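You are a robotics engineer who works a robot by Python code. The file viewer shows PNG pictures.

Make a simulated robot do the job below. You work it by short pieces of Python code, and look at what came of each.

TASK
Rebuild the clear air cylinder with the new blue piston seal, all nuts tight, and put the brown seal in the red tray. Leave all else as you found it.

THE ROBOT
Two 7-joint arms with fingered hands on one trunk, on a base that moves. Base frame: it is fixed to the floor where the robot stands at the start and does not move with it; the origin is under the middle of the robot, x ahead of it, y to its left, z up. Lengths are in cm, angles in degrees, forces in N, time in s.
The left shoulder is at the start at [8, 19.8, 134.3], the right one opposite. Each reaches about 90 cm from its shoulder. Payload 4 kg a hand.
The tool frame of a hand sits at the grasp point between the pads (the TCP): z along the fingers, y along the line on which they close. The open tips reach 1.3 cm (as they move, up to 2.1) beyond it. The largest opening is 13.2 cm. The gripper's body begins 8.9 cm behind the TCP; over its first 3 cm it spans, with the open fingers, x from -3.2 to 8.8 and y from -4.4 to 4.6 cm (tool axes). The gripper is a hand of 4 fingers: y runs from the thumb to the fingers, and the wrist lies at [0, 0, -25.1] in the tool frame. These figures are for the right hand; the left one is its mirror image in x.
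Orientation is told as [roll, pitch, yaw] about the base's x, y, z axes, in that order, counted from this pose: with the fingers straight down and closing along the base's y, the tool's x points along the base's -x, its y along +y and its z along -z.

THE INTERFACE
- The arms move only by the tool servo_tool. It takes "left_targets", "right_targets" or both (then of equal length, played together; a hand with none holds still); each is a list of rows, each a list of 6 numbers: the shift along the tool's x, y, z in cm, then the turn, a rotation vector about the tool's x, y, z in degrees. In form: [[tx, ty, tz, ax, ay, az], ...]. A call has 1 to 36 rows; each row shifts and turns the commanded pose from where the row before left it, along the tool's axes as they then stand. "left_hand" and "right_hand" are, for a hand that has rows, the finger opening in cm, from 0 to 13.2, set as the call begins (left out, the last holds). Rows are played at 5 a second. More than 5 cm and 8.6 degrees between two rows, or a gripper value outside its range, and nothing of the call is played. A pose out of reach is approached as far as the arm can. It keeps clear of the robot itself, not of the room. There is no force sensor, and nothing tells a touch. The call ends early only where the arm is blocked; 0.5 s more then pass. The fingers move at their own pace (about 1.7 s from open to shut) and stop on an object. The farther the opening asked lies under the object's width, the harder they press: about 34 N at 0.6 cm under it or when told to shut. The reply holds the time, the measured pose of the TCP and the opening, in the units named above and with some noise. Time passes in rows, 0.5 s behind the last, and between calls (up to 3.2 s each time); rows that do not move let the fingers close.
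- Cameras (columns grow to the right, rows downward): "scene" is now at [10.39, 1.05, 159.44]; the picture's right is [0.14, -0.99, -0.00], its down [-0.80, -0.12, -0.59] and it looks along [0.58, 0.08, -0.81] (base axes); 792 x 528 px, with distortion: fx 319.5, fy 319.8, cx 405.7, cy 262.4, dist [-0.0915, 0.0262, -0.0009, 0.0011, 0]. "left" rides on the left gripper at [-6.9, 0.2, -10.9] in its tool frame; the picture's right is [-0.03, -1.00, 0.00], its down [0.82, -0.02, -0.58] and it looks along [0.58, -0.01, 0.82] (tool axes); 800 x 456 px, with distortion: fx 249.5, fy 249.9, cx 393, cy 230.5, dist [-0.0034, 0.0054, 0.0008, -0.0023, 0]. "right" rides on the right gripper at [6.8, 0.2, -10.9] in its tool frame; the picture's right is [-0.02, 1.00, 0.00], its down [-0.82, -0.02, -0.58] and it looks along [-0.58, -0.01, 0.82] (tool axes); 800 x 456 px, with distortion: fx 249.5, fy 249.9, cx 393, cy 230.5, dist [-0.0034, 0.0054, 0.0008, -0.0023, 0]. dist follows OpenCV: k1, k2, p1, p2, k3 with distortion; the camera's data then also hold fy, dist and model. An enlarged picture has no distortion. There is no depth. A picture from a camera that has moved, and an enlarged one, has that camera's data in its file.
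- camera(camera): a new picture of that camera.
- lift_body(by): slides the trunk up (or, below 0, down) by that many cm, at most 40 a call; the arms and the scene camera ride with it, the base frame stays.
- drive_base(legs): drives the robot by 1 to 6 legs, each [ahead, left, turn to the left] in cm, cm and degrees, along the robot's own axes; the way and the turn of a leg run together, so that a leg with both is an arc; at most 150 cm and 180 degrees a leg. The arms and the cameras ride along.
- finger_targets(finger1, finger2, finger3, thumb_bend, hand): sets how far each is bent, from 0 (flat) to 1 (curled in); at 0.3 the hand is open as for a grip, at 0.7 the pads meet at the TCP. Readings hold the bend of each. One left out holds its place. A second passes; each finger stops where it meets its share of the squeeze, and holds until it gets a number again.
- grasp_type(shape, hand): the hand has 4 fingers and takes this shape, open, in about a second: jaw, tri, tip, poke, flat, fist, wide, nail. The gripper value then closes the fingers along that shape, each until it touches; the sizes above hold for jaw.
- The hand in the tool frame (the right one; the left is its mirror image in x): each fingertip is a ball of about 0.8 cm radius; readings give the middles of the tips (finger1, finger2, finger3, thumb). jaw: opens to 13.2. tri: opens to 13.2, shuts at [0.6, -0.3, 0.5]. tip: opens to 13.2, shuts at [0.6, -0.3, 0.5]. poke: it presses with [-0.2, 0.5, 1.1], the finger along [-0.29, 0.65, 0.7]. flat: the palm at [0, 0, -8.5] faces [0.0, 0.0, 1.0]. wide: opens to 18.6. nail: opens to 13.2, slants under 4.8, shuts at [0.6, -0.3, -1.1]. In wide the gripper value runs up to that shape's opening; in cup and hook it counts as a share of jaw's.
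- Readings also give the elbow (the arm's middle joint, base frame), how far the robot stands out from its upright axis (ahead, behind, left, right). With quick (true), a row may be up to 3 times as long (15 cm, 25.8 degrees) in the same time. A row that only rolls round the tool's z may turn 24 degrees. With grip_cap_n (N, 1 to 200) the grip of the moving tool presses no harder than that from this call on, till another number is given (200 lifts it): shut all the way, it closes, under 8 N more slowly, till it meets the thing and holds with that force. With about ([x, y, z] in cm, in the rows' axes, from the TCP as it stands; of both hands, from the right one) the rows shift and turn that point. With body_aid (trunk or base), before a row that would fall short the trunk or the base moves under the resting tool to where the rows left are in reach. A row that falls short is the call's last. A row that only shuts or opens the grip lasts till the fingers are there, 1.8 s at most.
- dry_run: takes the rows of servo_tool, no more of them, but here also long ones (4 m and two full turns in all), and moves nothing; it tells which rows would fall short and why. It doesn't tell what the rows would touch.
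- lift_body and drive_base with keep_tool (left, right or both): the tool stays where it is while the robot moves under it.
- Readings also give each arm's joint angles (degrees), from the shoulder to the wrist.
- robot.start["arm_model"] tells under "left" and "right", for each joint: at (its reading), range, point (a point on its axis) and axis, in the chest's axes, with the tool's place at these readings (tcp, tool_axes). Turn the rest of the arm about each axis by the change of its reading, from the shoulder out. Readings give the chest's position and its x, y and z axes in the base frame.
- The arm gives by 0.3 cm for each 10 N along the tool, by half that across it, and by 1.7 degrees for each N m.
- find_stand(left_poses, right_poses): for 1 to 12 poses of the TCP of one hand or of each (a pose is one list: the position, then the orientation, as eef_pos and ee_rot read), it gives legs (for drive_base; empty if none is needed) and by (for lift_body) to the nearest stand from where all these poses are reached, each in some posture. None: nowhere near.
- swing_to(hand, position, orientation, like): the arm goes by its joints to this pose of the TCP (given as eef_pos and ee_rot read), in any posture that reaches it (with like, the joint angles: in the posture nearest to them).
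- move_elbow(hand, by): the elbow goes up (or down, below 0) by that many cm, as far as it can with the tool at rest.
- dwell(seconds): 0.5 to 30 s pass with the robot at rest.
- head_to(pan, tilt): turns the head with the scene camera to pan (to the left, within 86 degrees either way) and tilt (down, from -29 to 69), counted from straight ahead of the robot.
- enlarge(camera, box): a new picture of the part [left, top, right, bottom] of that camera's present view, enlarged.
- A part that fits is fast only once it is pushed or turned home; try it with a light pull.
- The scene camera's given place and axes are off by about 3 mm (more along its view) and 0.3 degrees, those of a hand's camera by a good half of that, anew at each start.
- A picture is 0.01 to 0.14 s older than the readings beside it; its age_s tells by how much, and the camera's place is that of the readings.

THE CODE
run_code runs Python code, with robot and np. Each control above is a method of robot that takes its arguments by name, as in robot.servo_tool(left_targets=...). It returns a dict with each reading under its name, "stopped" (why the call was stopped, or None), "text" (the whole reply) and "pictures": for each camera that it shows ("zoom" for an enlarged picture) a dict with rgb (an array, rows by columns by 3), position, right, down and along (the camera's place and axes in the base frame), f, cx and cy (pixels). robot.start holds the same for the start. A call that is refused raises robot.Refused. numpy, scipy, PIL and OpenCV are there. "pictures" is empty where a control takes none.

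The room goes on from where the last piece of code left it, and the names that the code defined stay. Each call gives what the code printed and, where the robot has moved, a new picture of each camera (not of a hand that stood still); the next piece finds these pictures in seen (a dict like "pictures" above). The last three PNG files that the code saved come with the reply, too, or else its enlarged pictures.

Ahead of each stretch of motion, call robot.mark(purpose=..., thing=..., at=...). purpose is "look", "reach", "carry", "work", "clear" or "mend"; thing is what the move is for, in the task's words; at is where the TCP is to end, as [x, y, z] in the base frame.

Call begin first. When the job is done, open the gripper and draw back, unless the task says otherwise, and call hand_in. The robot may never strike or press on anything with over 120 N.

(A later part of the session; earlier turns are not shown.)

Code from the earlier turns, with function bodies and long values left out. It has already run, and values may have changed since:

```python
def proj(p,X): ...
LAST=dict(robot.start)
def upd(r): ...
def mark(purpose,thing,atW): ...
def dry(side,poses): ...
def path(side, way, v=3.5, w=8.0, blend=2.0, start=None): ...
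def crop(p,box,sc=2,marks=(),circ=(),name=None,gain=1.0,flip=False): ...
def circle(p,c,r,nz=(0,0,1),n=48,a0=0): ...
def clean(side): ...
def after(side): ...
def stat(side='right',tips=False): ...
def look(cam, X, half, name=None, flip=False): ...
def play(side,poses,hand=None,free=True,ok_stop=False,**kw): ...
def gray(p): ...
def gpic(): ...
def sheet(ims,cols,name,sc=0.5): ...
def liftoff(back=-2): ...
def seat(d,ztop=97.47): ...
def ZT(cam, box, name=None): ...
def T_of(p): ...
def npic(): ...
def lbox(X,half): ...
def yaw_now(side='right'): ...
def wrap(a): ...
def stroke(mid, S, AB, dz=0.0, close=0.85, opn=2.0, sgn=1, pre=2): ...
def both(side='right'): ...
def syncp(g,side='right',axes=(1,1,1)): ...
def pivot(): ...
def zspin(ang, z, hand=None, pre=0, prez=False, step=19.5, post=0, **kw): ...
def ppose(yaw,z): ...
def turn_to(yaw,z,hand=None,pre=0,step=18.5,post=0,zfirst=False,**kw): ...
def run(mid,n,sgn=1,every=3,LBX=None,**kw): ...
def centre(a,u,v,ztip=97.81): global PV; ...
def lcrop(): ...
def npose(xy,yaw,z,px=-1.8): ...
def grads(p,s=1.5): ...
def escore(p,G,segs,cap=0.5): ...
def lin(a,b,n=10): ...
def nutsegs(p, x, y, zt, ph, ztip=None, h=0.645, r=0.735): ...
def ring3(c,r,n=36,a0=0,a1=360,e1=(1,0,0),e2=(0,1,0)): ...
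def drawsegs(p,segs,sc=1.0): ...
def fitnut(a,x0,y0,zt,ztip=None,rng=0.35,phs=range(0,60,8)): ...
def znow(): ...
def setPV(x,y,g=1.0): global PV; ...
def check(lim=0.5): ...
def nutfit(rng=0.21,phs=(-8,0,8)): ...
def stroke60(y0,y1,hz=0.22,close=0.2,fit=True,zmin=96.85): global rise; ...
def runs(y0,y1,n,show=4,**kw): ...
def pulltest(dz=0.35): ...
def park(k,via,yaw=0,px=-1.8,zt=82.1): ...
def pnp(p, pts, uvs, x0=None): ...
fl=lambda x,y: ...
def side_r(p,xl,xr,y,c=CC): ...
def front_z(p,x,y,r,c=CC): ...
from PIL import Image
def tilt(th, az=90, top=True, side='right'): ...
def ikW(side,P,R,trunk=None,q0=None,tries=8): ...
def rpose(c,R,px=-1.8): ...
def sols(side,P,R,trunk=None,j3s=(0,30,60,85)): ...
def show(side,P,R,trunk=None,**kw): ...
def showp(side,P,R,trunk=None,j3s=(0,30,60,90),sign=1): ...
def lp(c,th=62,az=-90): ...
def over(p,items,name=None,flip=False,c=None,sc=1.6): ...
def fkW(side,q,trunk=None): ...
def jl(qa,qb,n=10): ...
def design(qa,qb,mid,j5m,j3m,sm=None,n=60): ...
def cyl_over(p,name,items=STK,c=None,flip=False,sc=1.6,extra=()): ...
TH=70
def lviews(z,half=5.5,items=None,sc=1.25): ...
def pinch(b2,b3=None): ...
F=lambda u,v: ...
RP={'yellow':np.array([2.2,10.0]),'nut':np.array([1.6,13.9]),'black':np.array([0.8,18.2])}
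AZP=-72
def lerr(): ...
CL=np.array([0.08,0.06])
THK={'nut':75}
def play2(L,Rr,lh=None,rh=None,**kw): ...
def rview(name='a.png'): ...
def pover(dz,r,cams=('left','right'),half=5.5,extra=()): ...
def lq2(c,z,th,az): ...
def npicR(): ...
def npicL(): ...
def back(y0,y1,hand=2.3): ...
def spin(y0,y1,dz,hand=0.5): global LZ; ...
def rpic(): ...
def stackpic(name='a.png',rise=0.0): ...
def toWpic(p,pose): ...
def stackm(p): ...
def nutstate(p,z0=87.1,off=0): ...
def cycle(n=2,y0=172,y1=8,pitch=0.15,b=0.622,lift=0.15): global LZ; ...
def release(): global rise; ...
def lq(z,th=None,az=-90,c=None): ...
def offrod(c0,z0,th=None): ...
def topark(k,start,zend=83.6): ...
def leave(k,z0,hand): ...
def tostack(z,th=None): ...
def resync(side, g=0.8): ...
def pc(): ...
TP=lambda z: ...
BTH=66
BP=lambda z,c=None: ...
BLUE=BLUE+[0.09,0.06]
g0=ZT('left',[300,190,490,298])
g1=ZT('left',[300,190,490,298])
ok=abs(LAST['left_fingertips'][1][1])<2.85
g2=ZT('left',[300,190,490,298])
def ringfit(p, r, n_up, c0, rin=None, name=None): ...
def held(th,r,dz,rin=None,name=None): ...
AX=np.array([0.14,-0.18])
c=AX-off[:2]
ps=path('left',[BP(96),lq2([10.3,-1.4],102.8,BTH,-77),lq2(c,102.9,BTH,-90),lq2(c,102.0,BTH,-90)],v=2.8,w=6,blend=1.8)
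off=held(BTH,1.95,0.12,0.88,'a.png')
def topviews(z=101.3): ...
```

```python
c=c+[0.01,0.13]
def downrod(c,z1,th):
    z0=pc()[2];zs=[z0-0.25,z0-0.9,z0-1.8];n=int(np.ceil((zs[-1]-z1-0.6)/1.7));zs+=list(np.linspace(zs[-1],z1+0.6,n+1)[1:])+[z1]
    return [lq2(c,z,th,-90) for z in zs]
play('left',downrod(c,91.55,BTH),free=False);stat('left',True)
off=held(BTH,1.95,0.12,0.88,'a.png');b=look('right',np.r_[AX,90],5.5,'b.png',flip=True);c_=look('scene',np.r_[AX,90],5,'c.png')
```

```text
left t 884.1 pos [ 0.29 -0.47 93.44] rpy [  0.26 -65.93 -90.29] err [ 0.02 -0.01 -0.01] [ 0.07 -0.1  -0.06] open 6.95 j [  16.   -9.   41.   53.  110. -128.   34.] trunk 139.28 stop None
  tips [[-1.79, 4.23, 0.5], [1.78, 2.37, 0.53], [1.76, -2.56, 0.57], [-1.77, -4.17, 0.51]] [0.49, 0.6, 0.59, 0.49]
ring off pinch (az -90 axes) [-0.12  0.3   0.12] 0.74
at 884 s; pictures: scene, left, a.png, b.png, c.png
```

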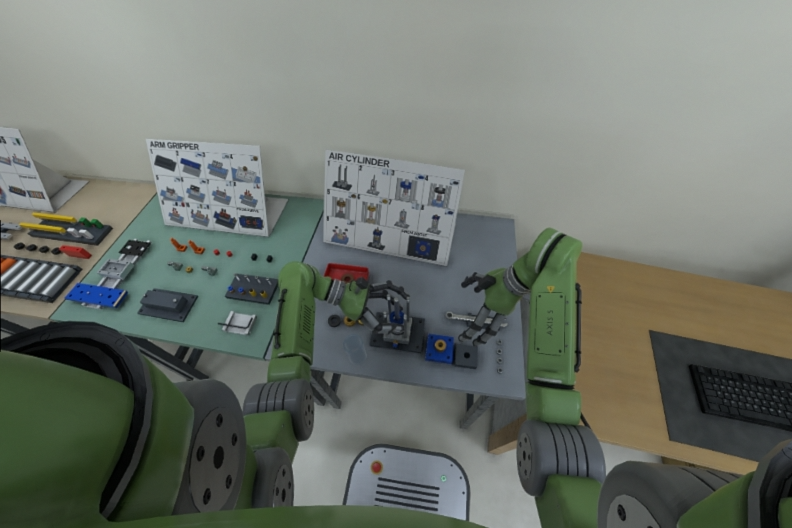

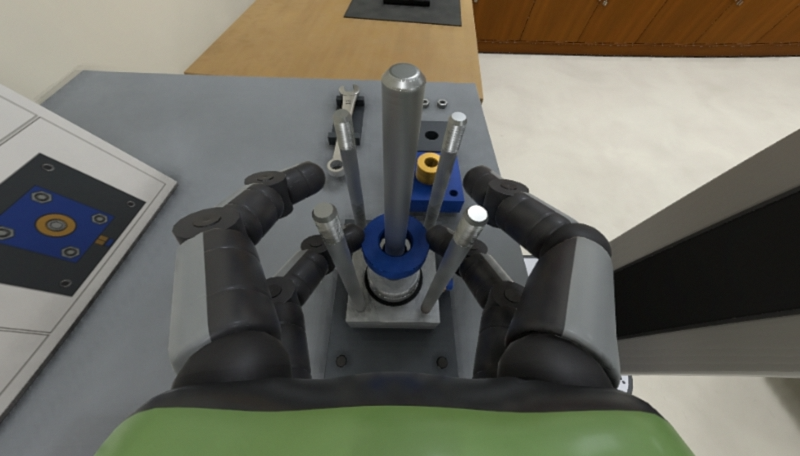

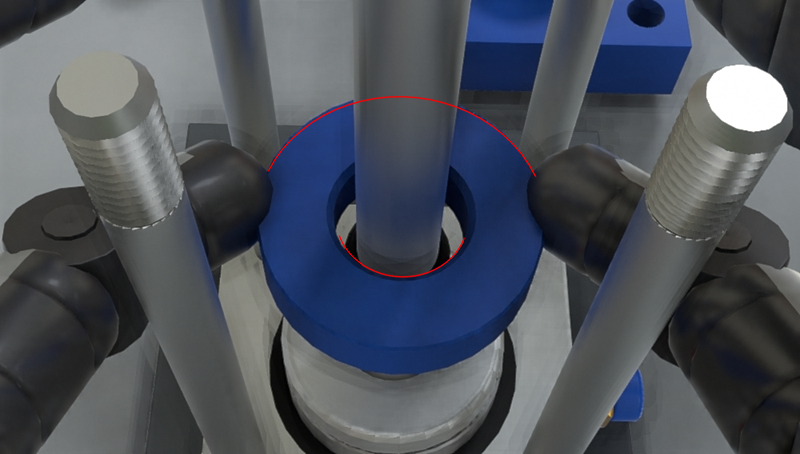

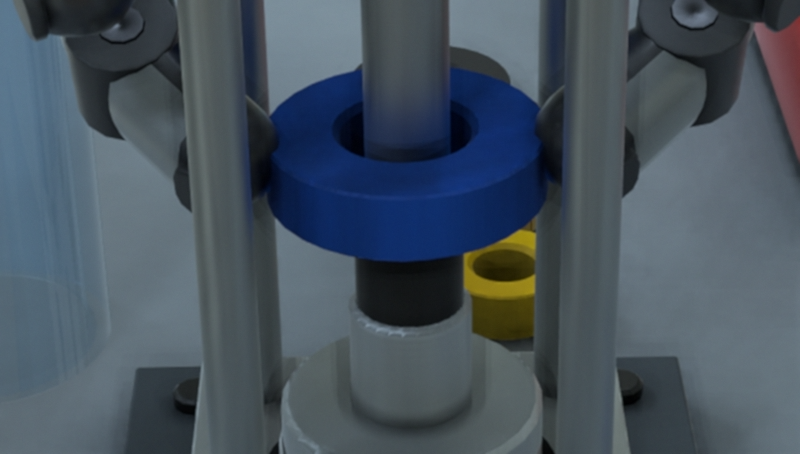

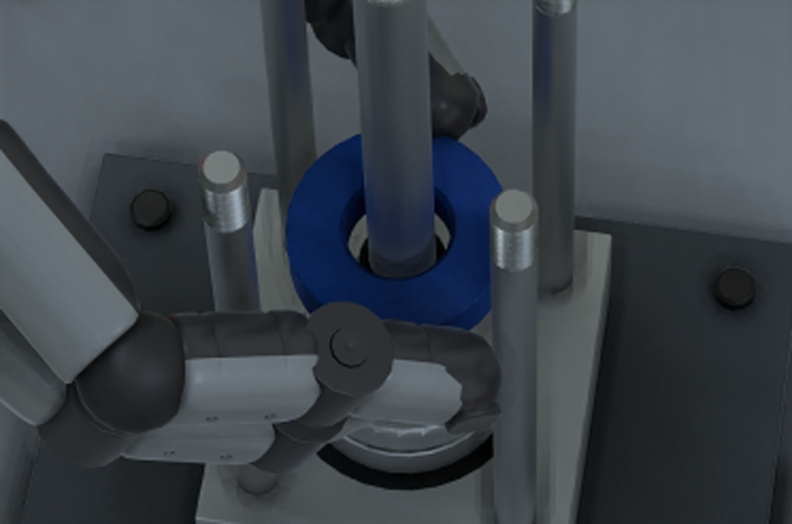

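```python
c=c+[0,-0.04]
play('left',[lq2(c,z,BTH,-90) for z in(91.1,90.5,89.9,89.3,88.8,88.35,88.0,87.8)],free=False);stat('left',True);print(lerr())
off=held(BTH,1.95,0.12,0.88,'a.png');b=look('right',np.r_[CL,88.3],5,'b.png',flip=True)
```

```text
left t 886.0 pos [ 0.21 -0.61 89.83] rpy [  0.29 -65.98 -90.29] err [-0.06 -0.11  0.13] [ 0.02 -0.12 -0.02] open 6.95 j [  16.   -4.   34.   48.  106. -124.   26.] trunk 139.12 stop None
  tips [[-1.79, 4.23, 0.5], [1.78, 2.37, 0.53], [1.81, -2.69, 0.55], [-1.77, -4.17, 0.51]] [0.49, 0.6, 0.58, 0.49]
[-0.   -0.09  0.12]
ring off pinch (az -90 axes) [-0.12  0.26  0.12] 0.76
at 886 s; pictures: scene, left, a.png, b.png
```

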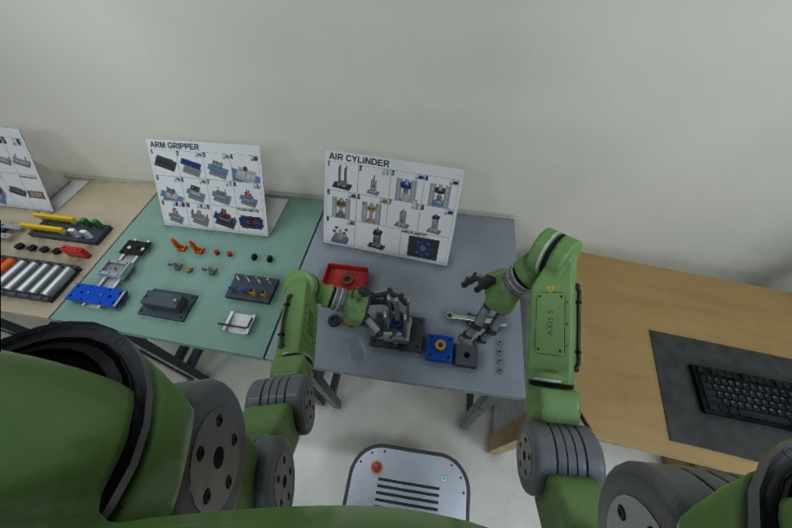

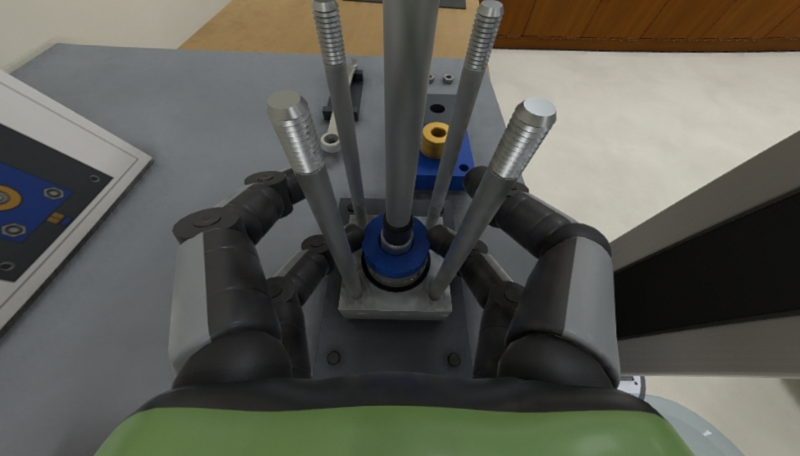

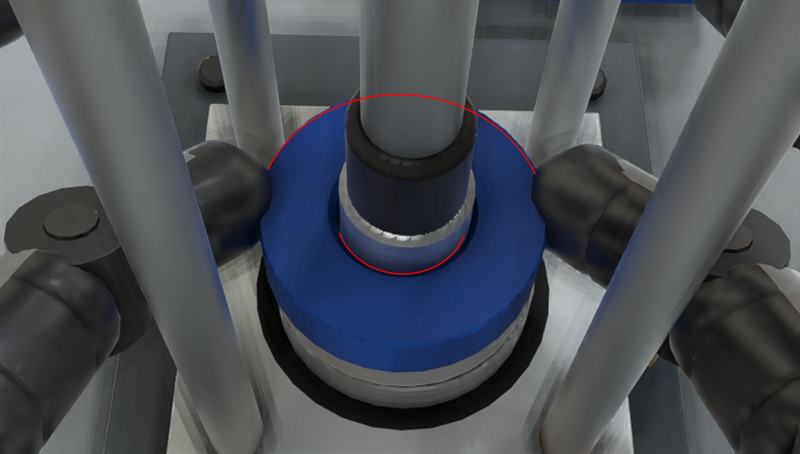

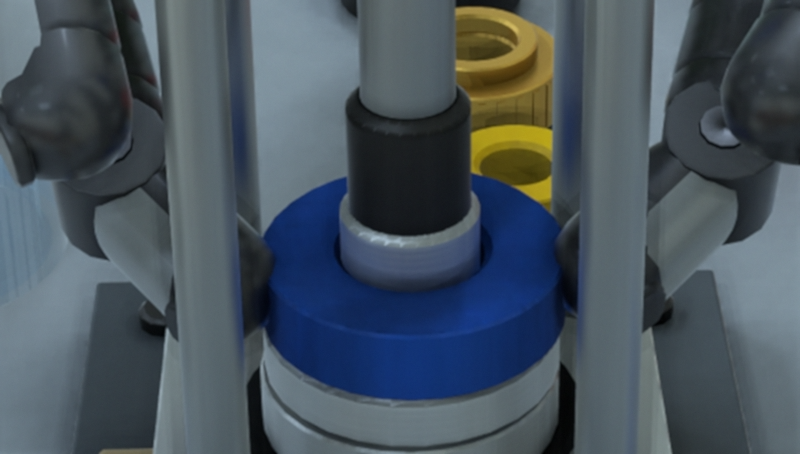

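```python
mark('clear','blue seal',lq2(c+[0,5],90.5,BTH,-88)[0])
play('left',[lq2(c,87.95,BTH,-90)]*3,hand=7.2,free=False)
def fromstack(k,z,zc,th0,hand):
    th=THK.get(k,TH);c0=pc()[:2]
    ps=path('left',[lq2(c0+[0,1.5],z+1.8,th0,-90),lq2([0.6,7.5],max(z+2,92.5),(th+th0)/2,-82),lq2(RP[k],88.5,th,AZP),lq2(RP[k],zc+0.6,th,AZP)],v=2.4,w=5,blend=1.6)
    i=next(j for j,(P,R) in enumerate(ps) if (P+R@np.array([1.8,0,.63]))[1]>5.5)
    play('left',ps[:i+1],free=False)
    mark('reach',{'black':'black ring','nut':'brass nut','yellow':'yellow bumper'}[k],lq2(RP[k],zc,th,AZP)[0])
    play('left',ps[i+1:],hand=hand,free=False);stat('left',True)
fromstack('black',87.95,82.73,BTH,5.2)
def parkview(k,ztop,r):
    P,R=clean('left');m=P+R@np.array([1.8,0,0.58]);print(m)
    for cam,nm in(('left','a.png'),('scene','c.png')):
        p=look(cam,np.r_[RP[k],83],7);crop(p,(0,0,792,p['rgb'].shape[0]),1.3,circ=[circle(p,np.r_[m[:2],ztop],r)],name=nm)
parkview('black',82.68,1.8);b=look('right',np.r_[CL,88.3],5,'b.png',flip=True)
```

```text
left t 890.6 pos [ 0.88 18.04 85.28] rpy [ -0.03 -70.25 -71.89] err [ 0.07 -0.14  0.05] [-0.25 -0.07  0.08] open 5.31 j [  43.   17.   16.   30.  105. -127.   10.] trunk 139.3 stop None
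  tips [[-1.8, 3.35, 0.54], [1.75, 3.42, 0.49], [1.8, -3.42, 0.5], [-1.86, -3.44, 0.53]] [0.55, 0.54, 0.55, 0.54]
[ 0.86 18.1  83.39]
at 891 s; pictures: scene, left, a.png, c.png, b.png
```

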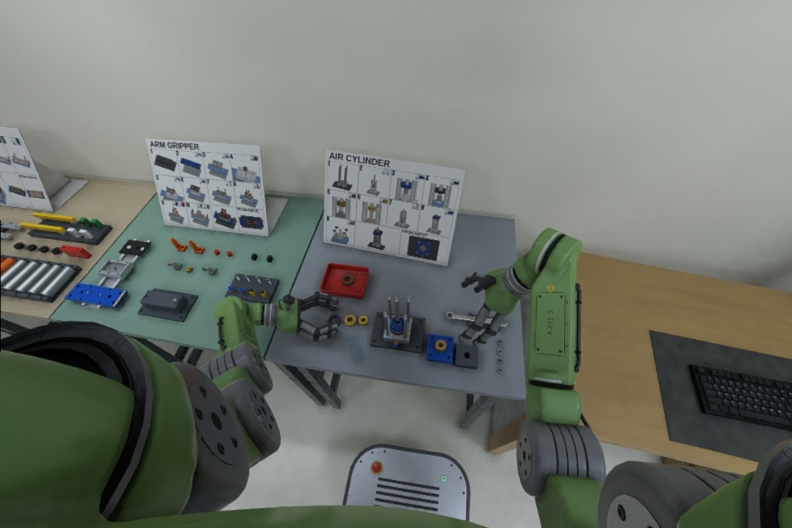

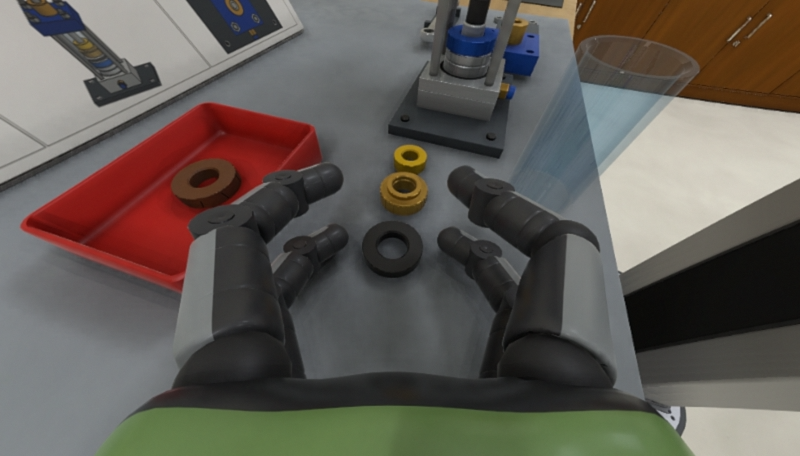

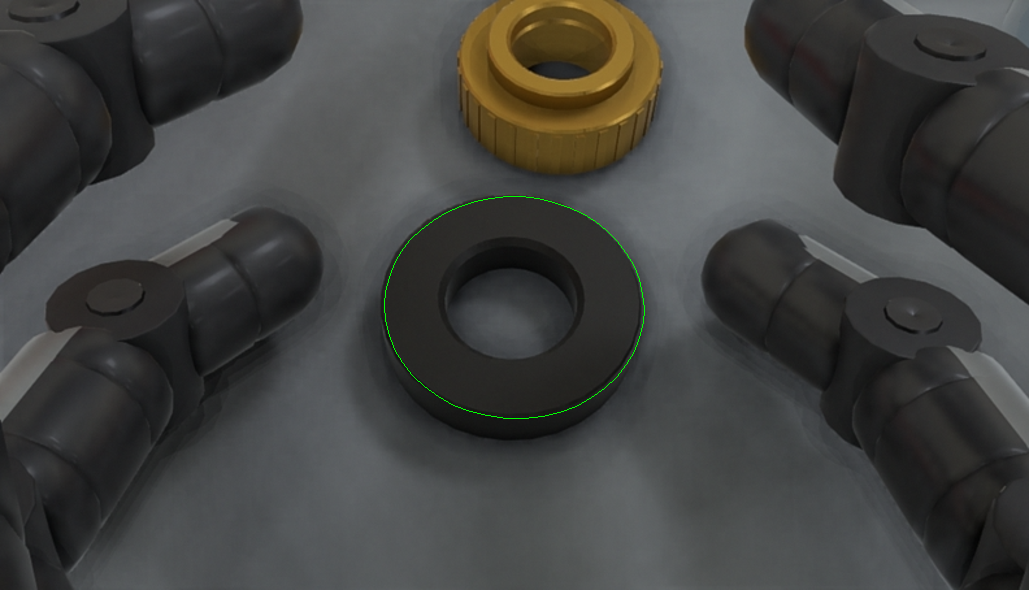

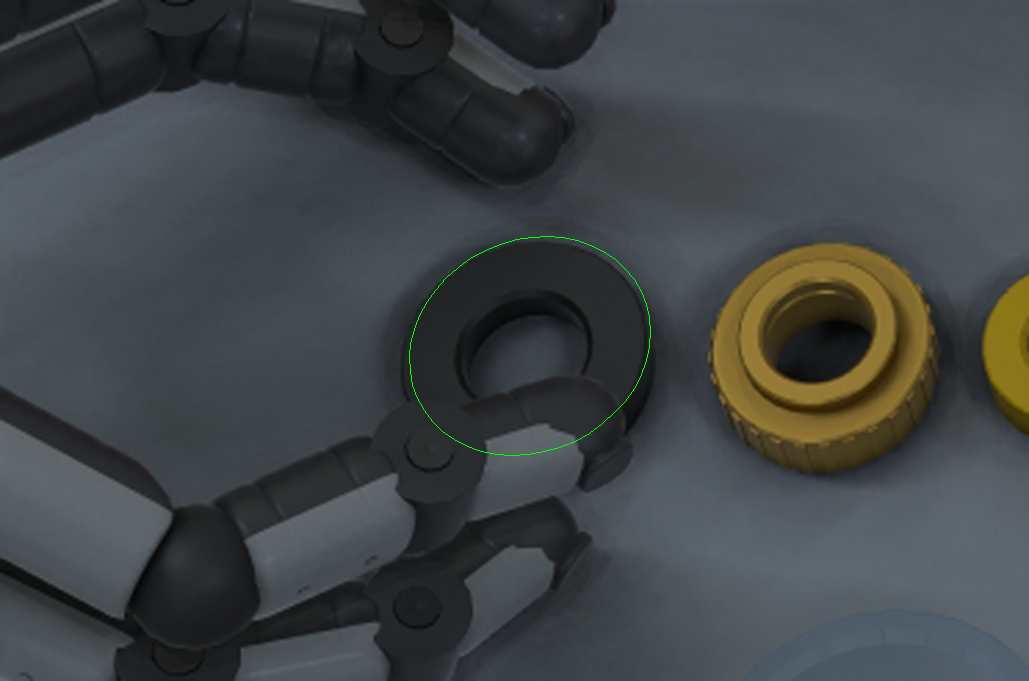

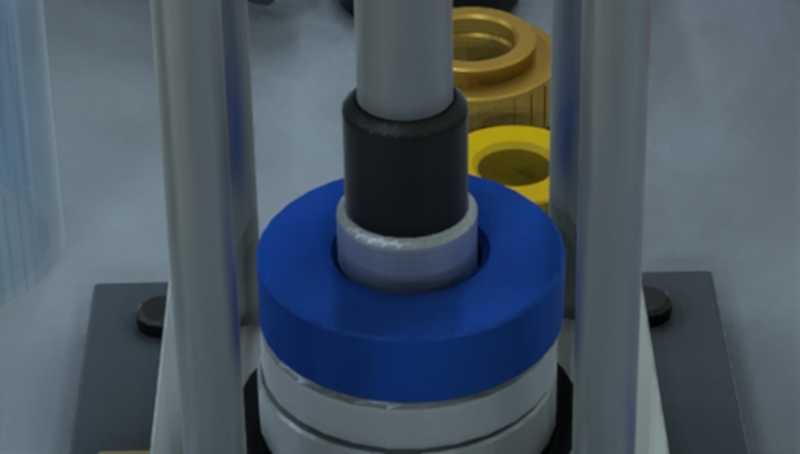

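```python
def pick(k,zc,b,dc=(0,0)):
    th=THK.get(k,TH);c=RP[k]+dc
    play('left',[lq2(c,z,th,AZP) for z in(zc+0.25,zc)],free=False);print(lerr())
    r=upd(robot.finger_targets(hand='left',finger1=0.485,thumb_bend=0.485,finger2=b,finger3=b));after('left');print(LAST['left_fingertips'],lerr())
    g1=ZT('left',[300,190,490,298])
    mark('carry',{'black':'black ring','nut':'brass nut','yellow':'yellow bumper'}[k],lq2(AX,{'black':88.9,'nut':90.3,'yellow':91.2}[k],th,-90)[0])
    play('left',[lq2(c,z,th,AZP) for z in(zc+0.35,zc+1.0)],free=False);print(LAST['left_fingertips'],lerr())
    g2=ZT('left',[300,190,490,298]);sheet([g1['rgb'],g2['rgb']],2,'b.png',0.9);look('scene',np.r_[RP[k],83.5],5,'c.png')
pick('black',82.68,0.62,(0.02,0.05))
off=held(70,1.8,0.05,0.92,'a.png')
```

```text
[-0.   -0.03  0.17]
[[-1.82, 4.35, 0.45], [1.79, 2.36, 0.6], [1.83, -2.27, 0.76], [-1.8, -4.4, 0.5]] [ 0.01 -0.02  0.2 ]
[[-1.82, 4.35, 0.45], [1.79, 2.36, 0.6], [1.83, -2.27, 0.76], [-1.8, -4.4, 0.5]] [0.01 0.11 0.16]
ring off pinch (az -90 axes) [0.04 0.02 0.05] 0.79
at 894 s; pictures: scene, left, b.png, c.png, a.png
```

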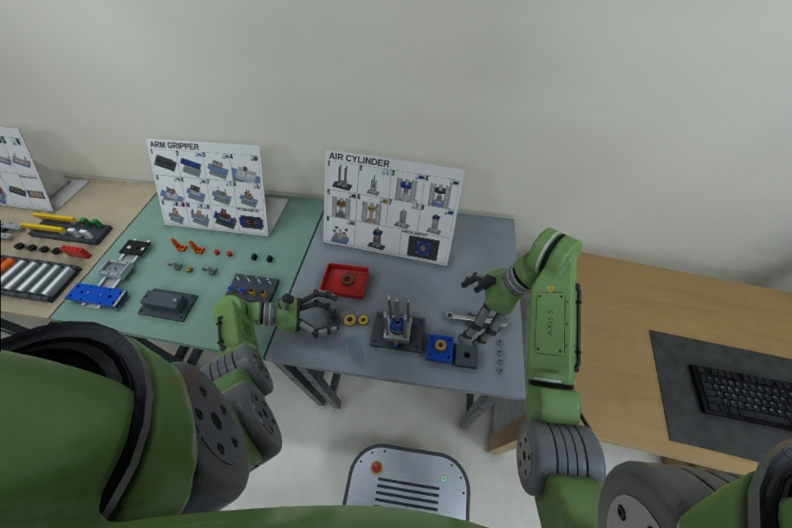

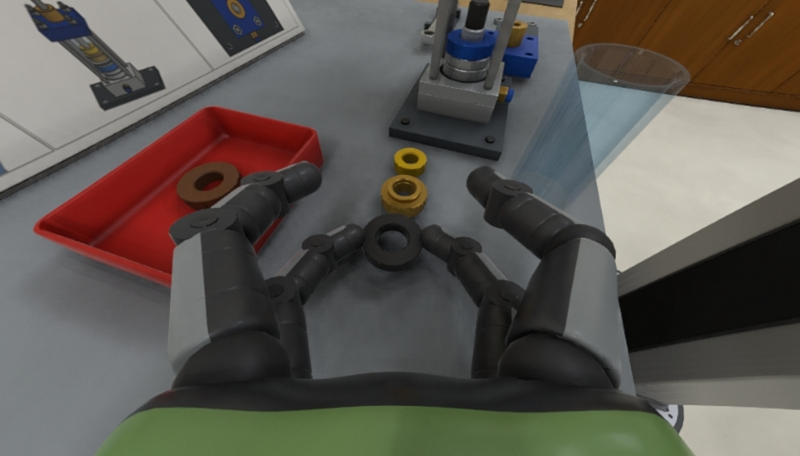

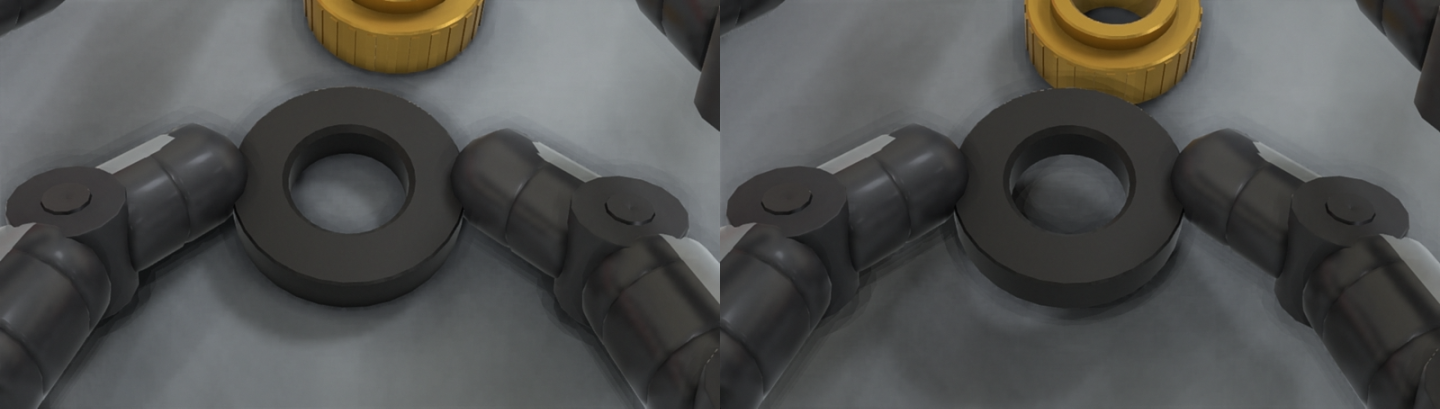

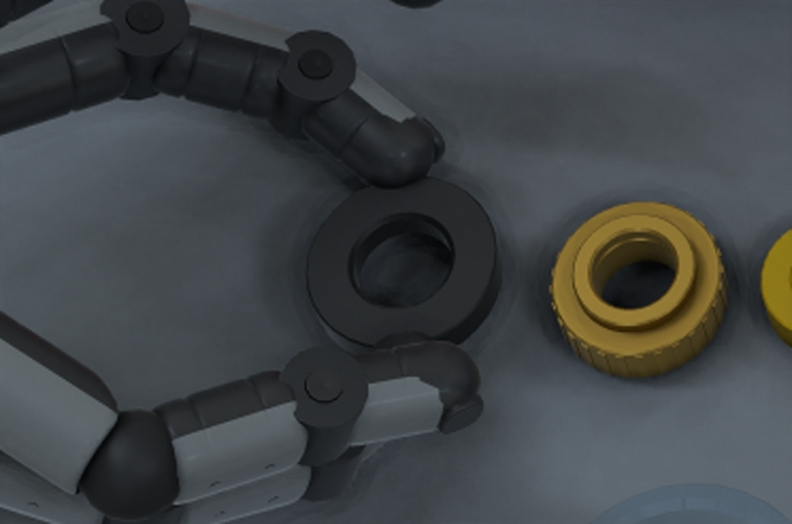

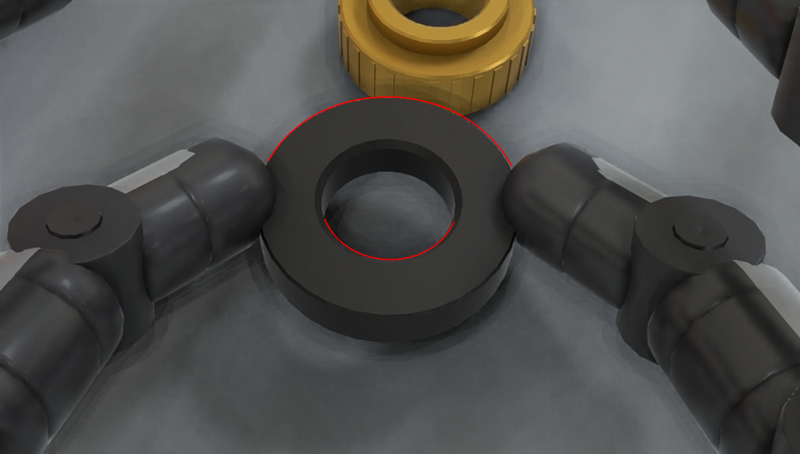

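```python
AX=np.array([0.15,-0.09])
def torod(k,c,zend=102.0):
    th=THK.get(k,TH);c0=pc()[:2]
    ps=path('left',[lq2(c0,90,th,AZP),lq2([0.7,6.5],102.6,th,-84),lq2(c,102.8,th,-90),lq2(c,zend,th,-90)],v=2.8,w=6,blend=1.8)
    play('left',ps,free=False);stat('left',True)
c=AX-off[:2];torod('black',c);off=held(70,1.8,0.05,0.92,'a.png');TV=topviews()
```

```text
left t 896.8 pos [  0.12  -0.32 104.04] rpy [  0.9  -70.14 -90.76] err [ 0.01 -0.19  0.13] [-0.15 -0.31  0.09] open 7.32 j [  18.  -18.   60.   54.  124. -139.   52.] trunk 139.27 stop None
  tips [[-1.82, 4.35, 0.45], [1.79, 2.36, 0.6], [1.83, -2.27, 0.76], [-1.8, -4.4, 0.5]] [0.48, 0.6, 0.6, 0.48]
ring off pinch (az -90 axes) [0.08 0.06 0.05] 0.91
at 897 s; pictures: scene, left, a.png, b.png, c.png
```

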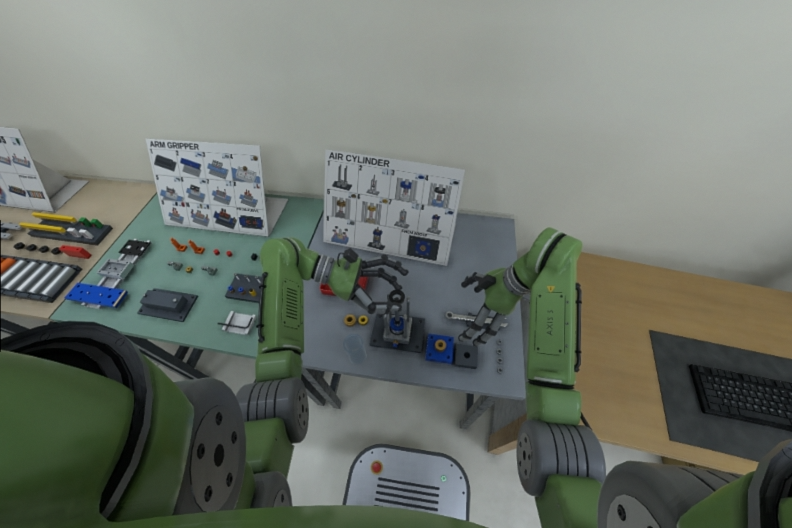

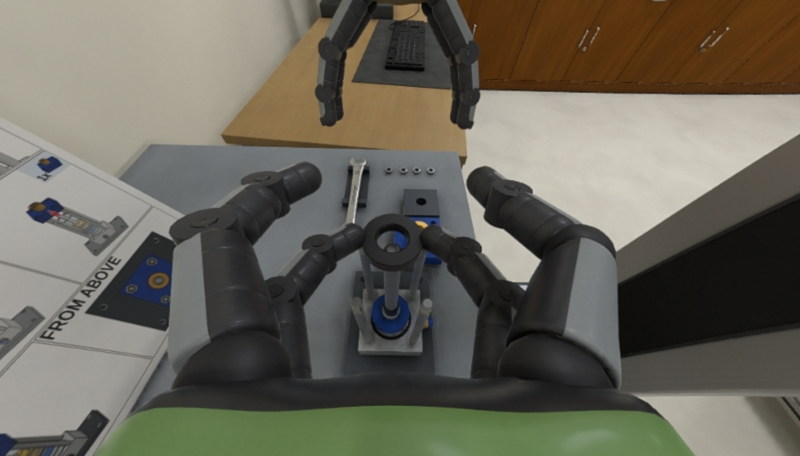

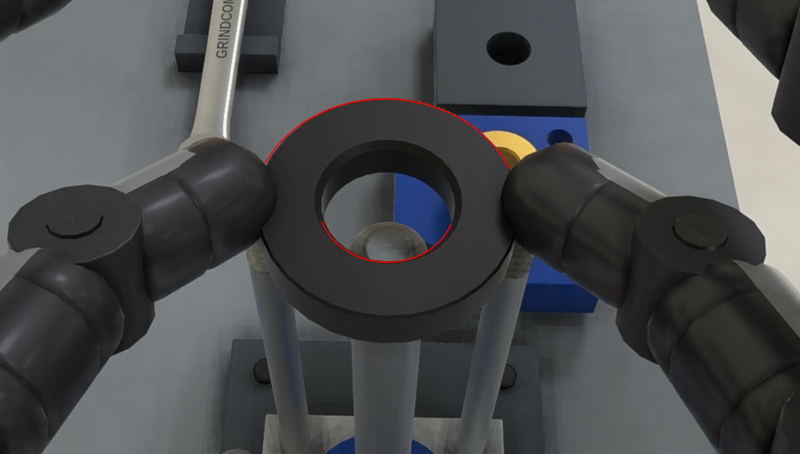

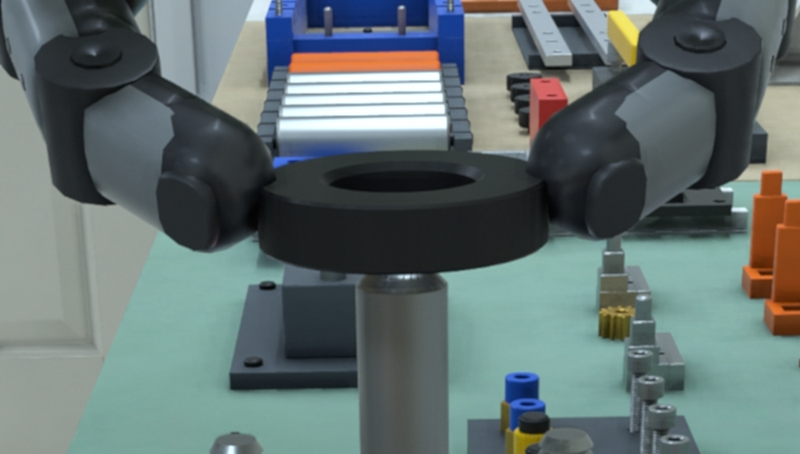

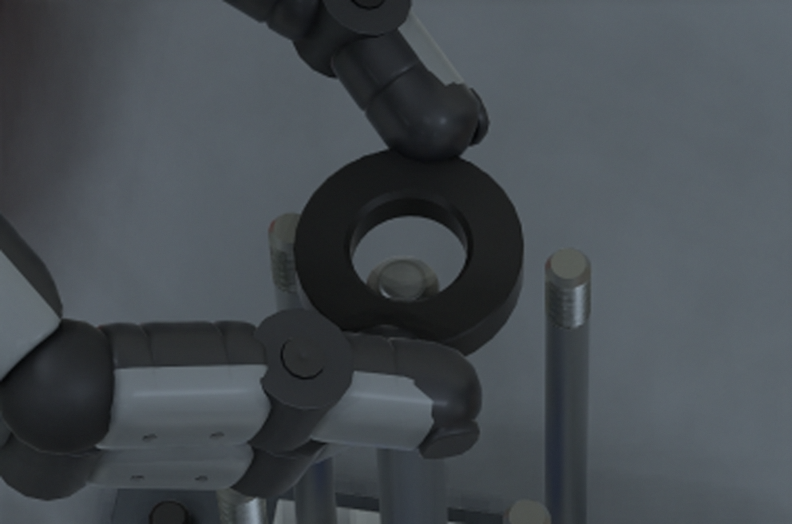

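```python
c=c+[0,0.05]
ps=downrod(c,91.3,70)[:-1]+[lq2(c,z,70,-90) for z in(91.1,90.4,89.8,89.3,88.95,88.72)]
play('left',ps,free=False);stat('left',True);print(lerr())
a=npicL();Image.fromarray(a['rgb']).save('a.png');b=look('right',np.r_[CL,88.3],5,'b.png',flip=True)
```

```text
left t 900.1 pos [ 0.07 -0.16 90.79] rpy [  0.17 -69.92 -90.16] err [-0.04 -0.08  0.16] [ 0.08 -0.06 -0.  ] open 7.32 j [  18.   -4.   37.   44.  111. -127.   26.] trunk 139.05 stop None
  tips [[-1.82, 4.35, 0.45], [1.79, 2.36, 0.6], [1.83, -2.27, 0.76], [-1.8, -4.4, 0.5]] [0.48, 0.6, 0.6, 0.48]
[-0.03 -0.1   0.2 ]
at 900 s; pictures: scene, left, a.png, b.png
```

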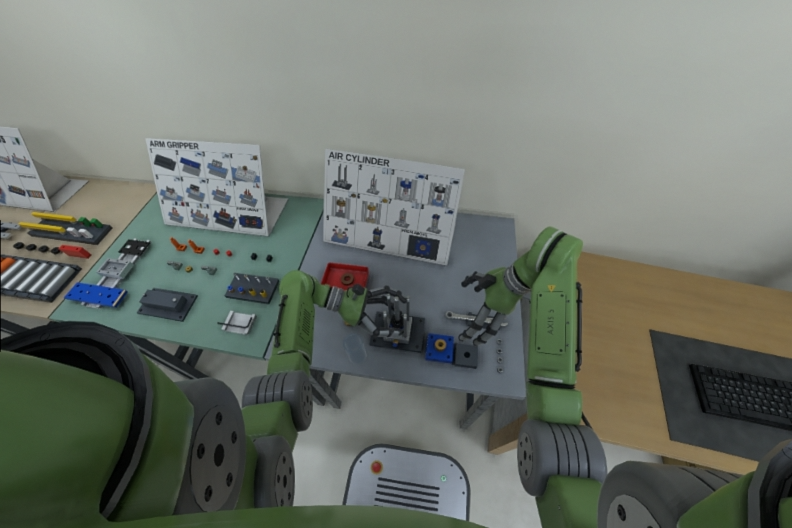

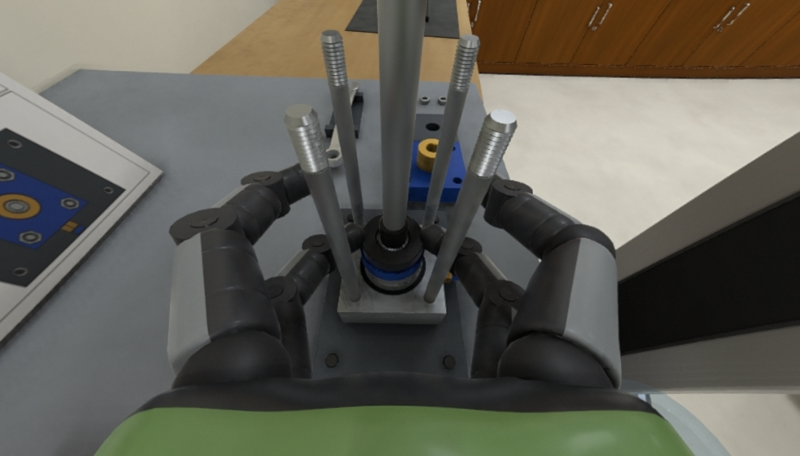

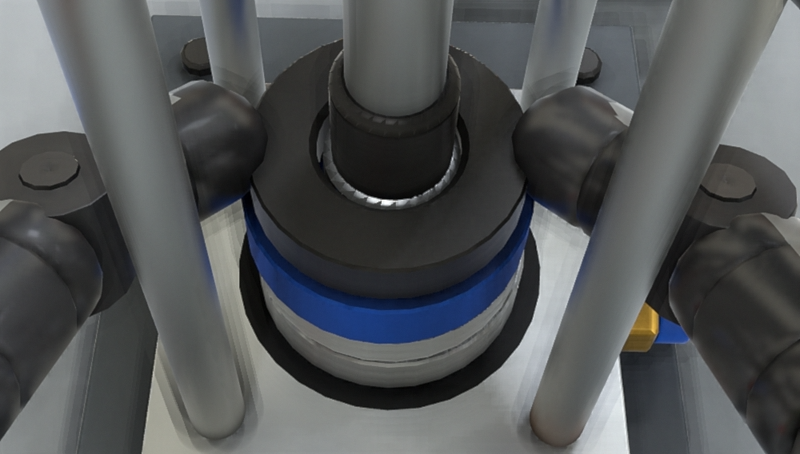

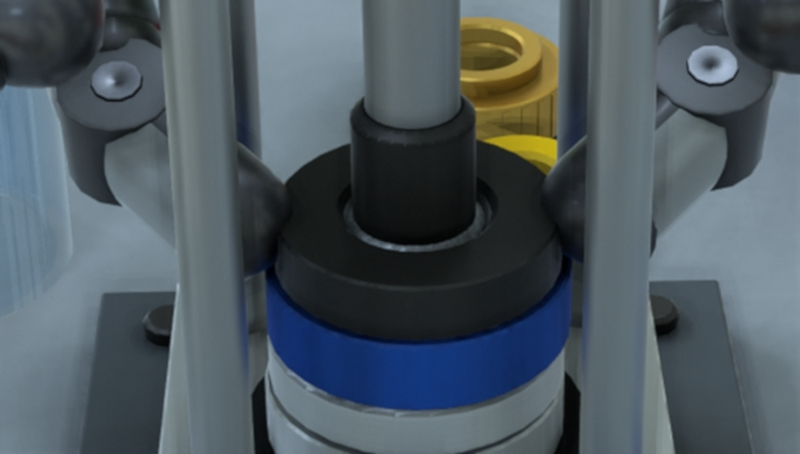

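```python
mark('clear','black ring',lq2(c+[0,5],91.5,70,-88)[0])
play('left',[lq2(c,88.9,70,-90)]*3,hand=7.2,free=False)
resync('left',0.5)
fromstack('nut',88.9,82.7,70,4.9)
parkview('nut',82.83,1.65);b=look('right',np.r_[CL,88.3],5,'b.png',flip=True)
```

```text
left t 904.2 pos [ 1.63 14.07 85.25] rpy [ -0.06 -75.54 -72.22] err [0.07 0.03 0.05] [-0.52 -0.15 -0.28] open 4.91 j [  39.   16.   16.   27.  110. -124.    7.] trunk 138.94 stop None
  tips [[-1.84, 3.23, 0.51], [1.85, 3.28, 0.48], [1.83, -3.19, 0.48], [-1.81, -3.2, 0.52]] [0.56, 0.55, 0.56, 0.55]
[ 1.66 13.96 83.36]
at 904 s; pictures: scene, left, a.png, c.png, b.png
```

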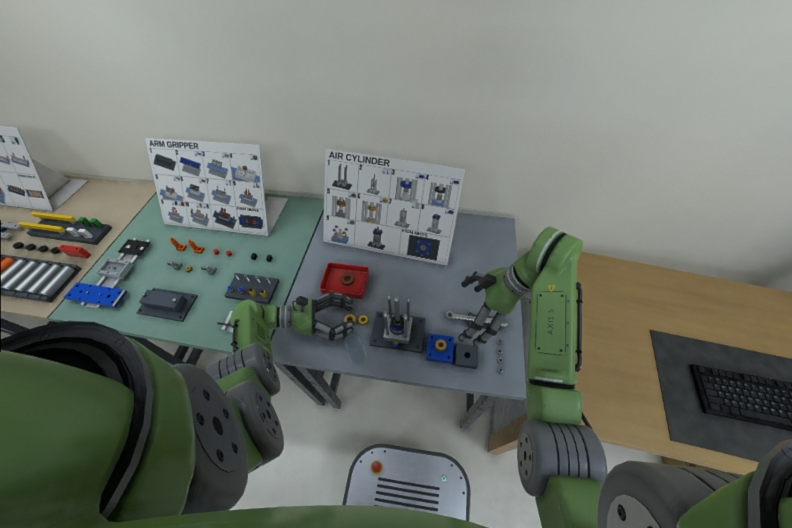

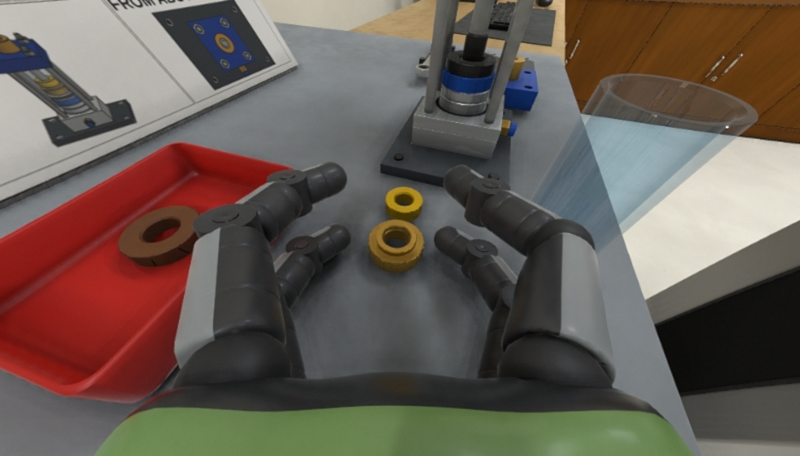

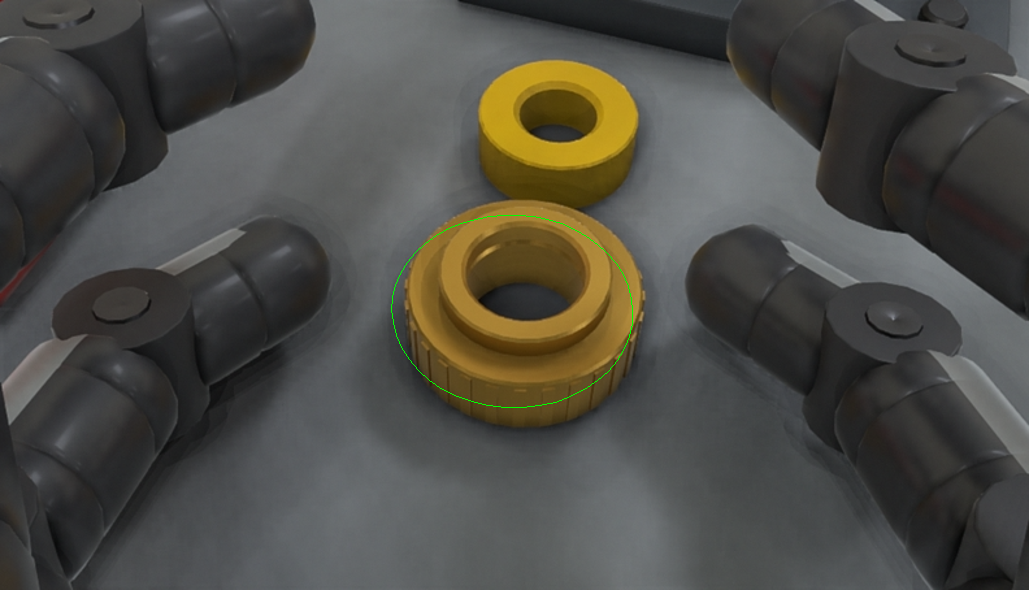

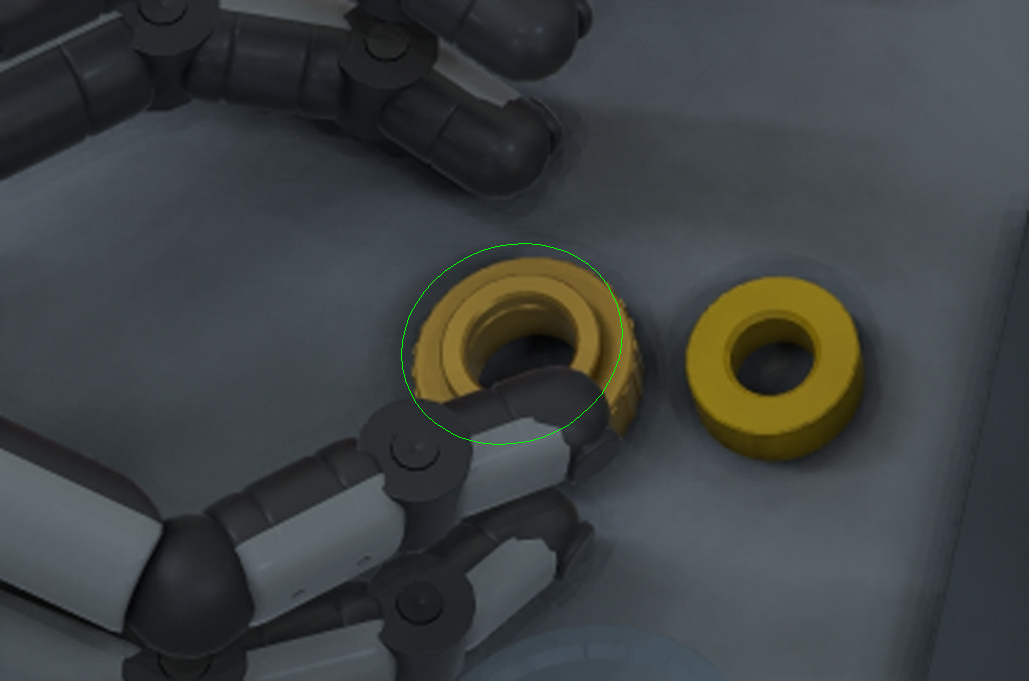

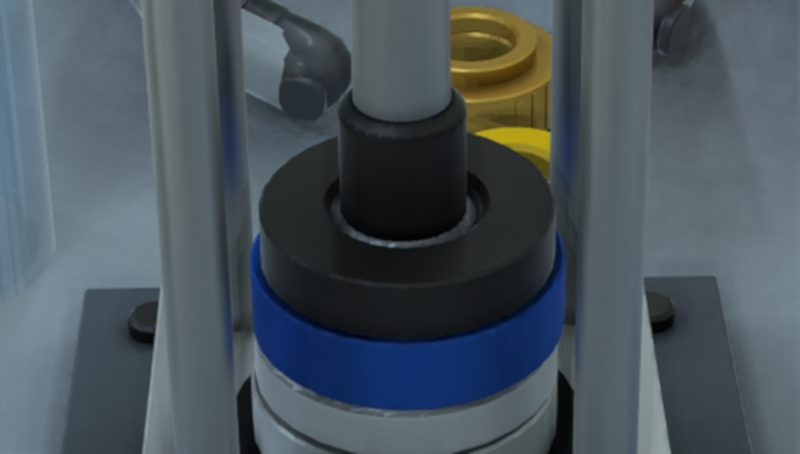

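```python
pick('nut',82.68,0.625,(-0.1,-0.25))
off=held(75,1.6,0.2,None,'a.png')
```

```text
[0.12 0.07 0.12]
[[-1.77, 4.4, 0.49], [1.73, 3.26, 0.69], [1.87, -3.23, 0.71], [-1.74, -4.33, 0.54]] [0.1  0.09 0.15]
[[-1.77, 4.4, 0.49], [1.8, 3.5, 0.67], [1.84, -3.35, 0.62], [-1.74, -4.33, 0.54]] [ 0.02  0.08 -0.12]
ring off pinch (az -90 axes) [-0.16  0.5   0.2 ] 0.32
at 907 s; pictures: scene, left, b.png, c.png, a.png
```

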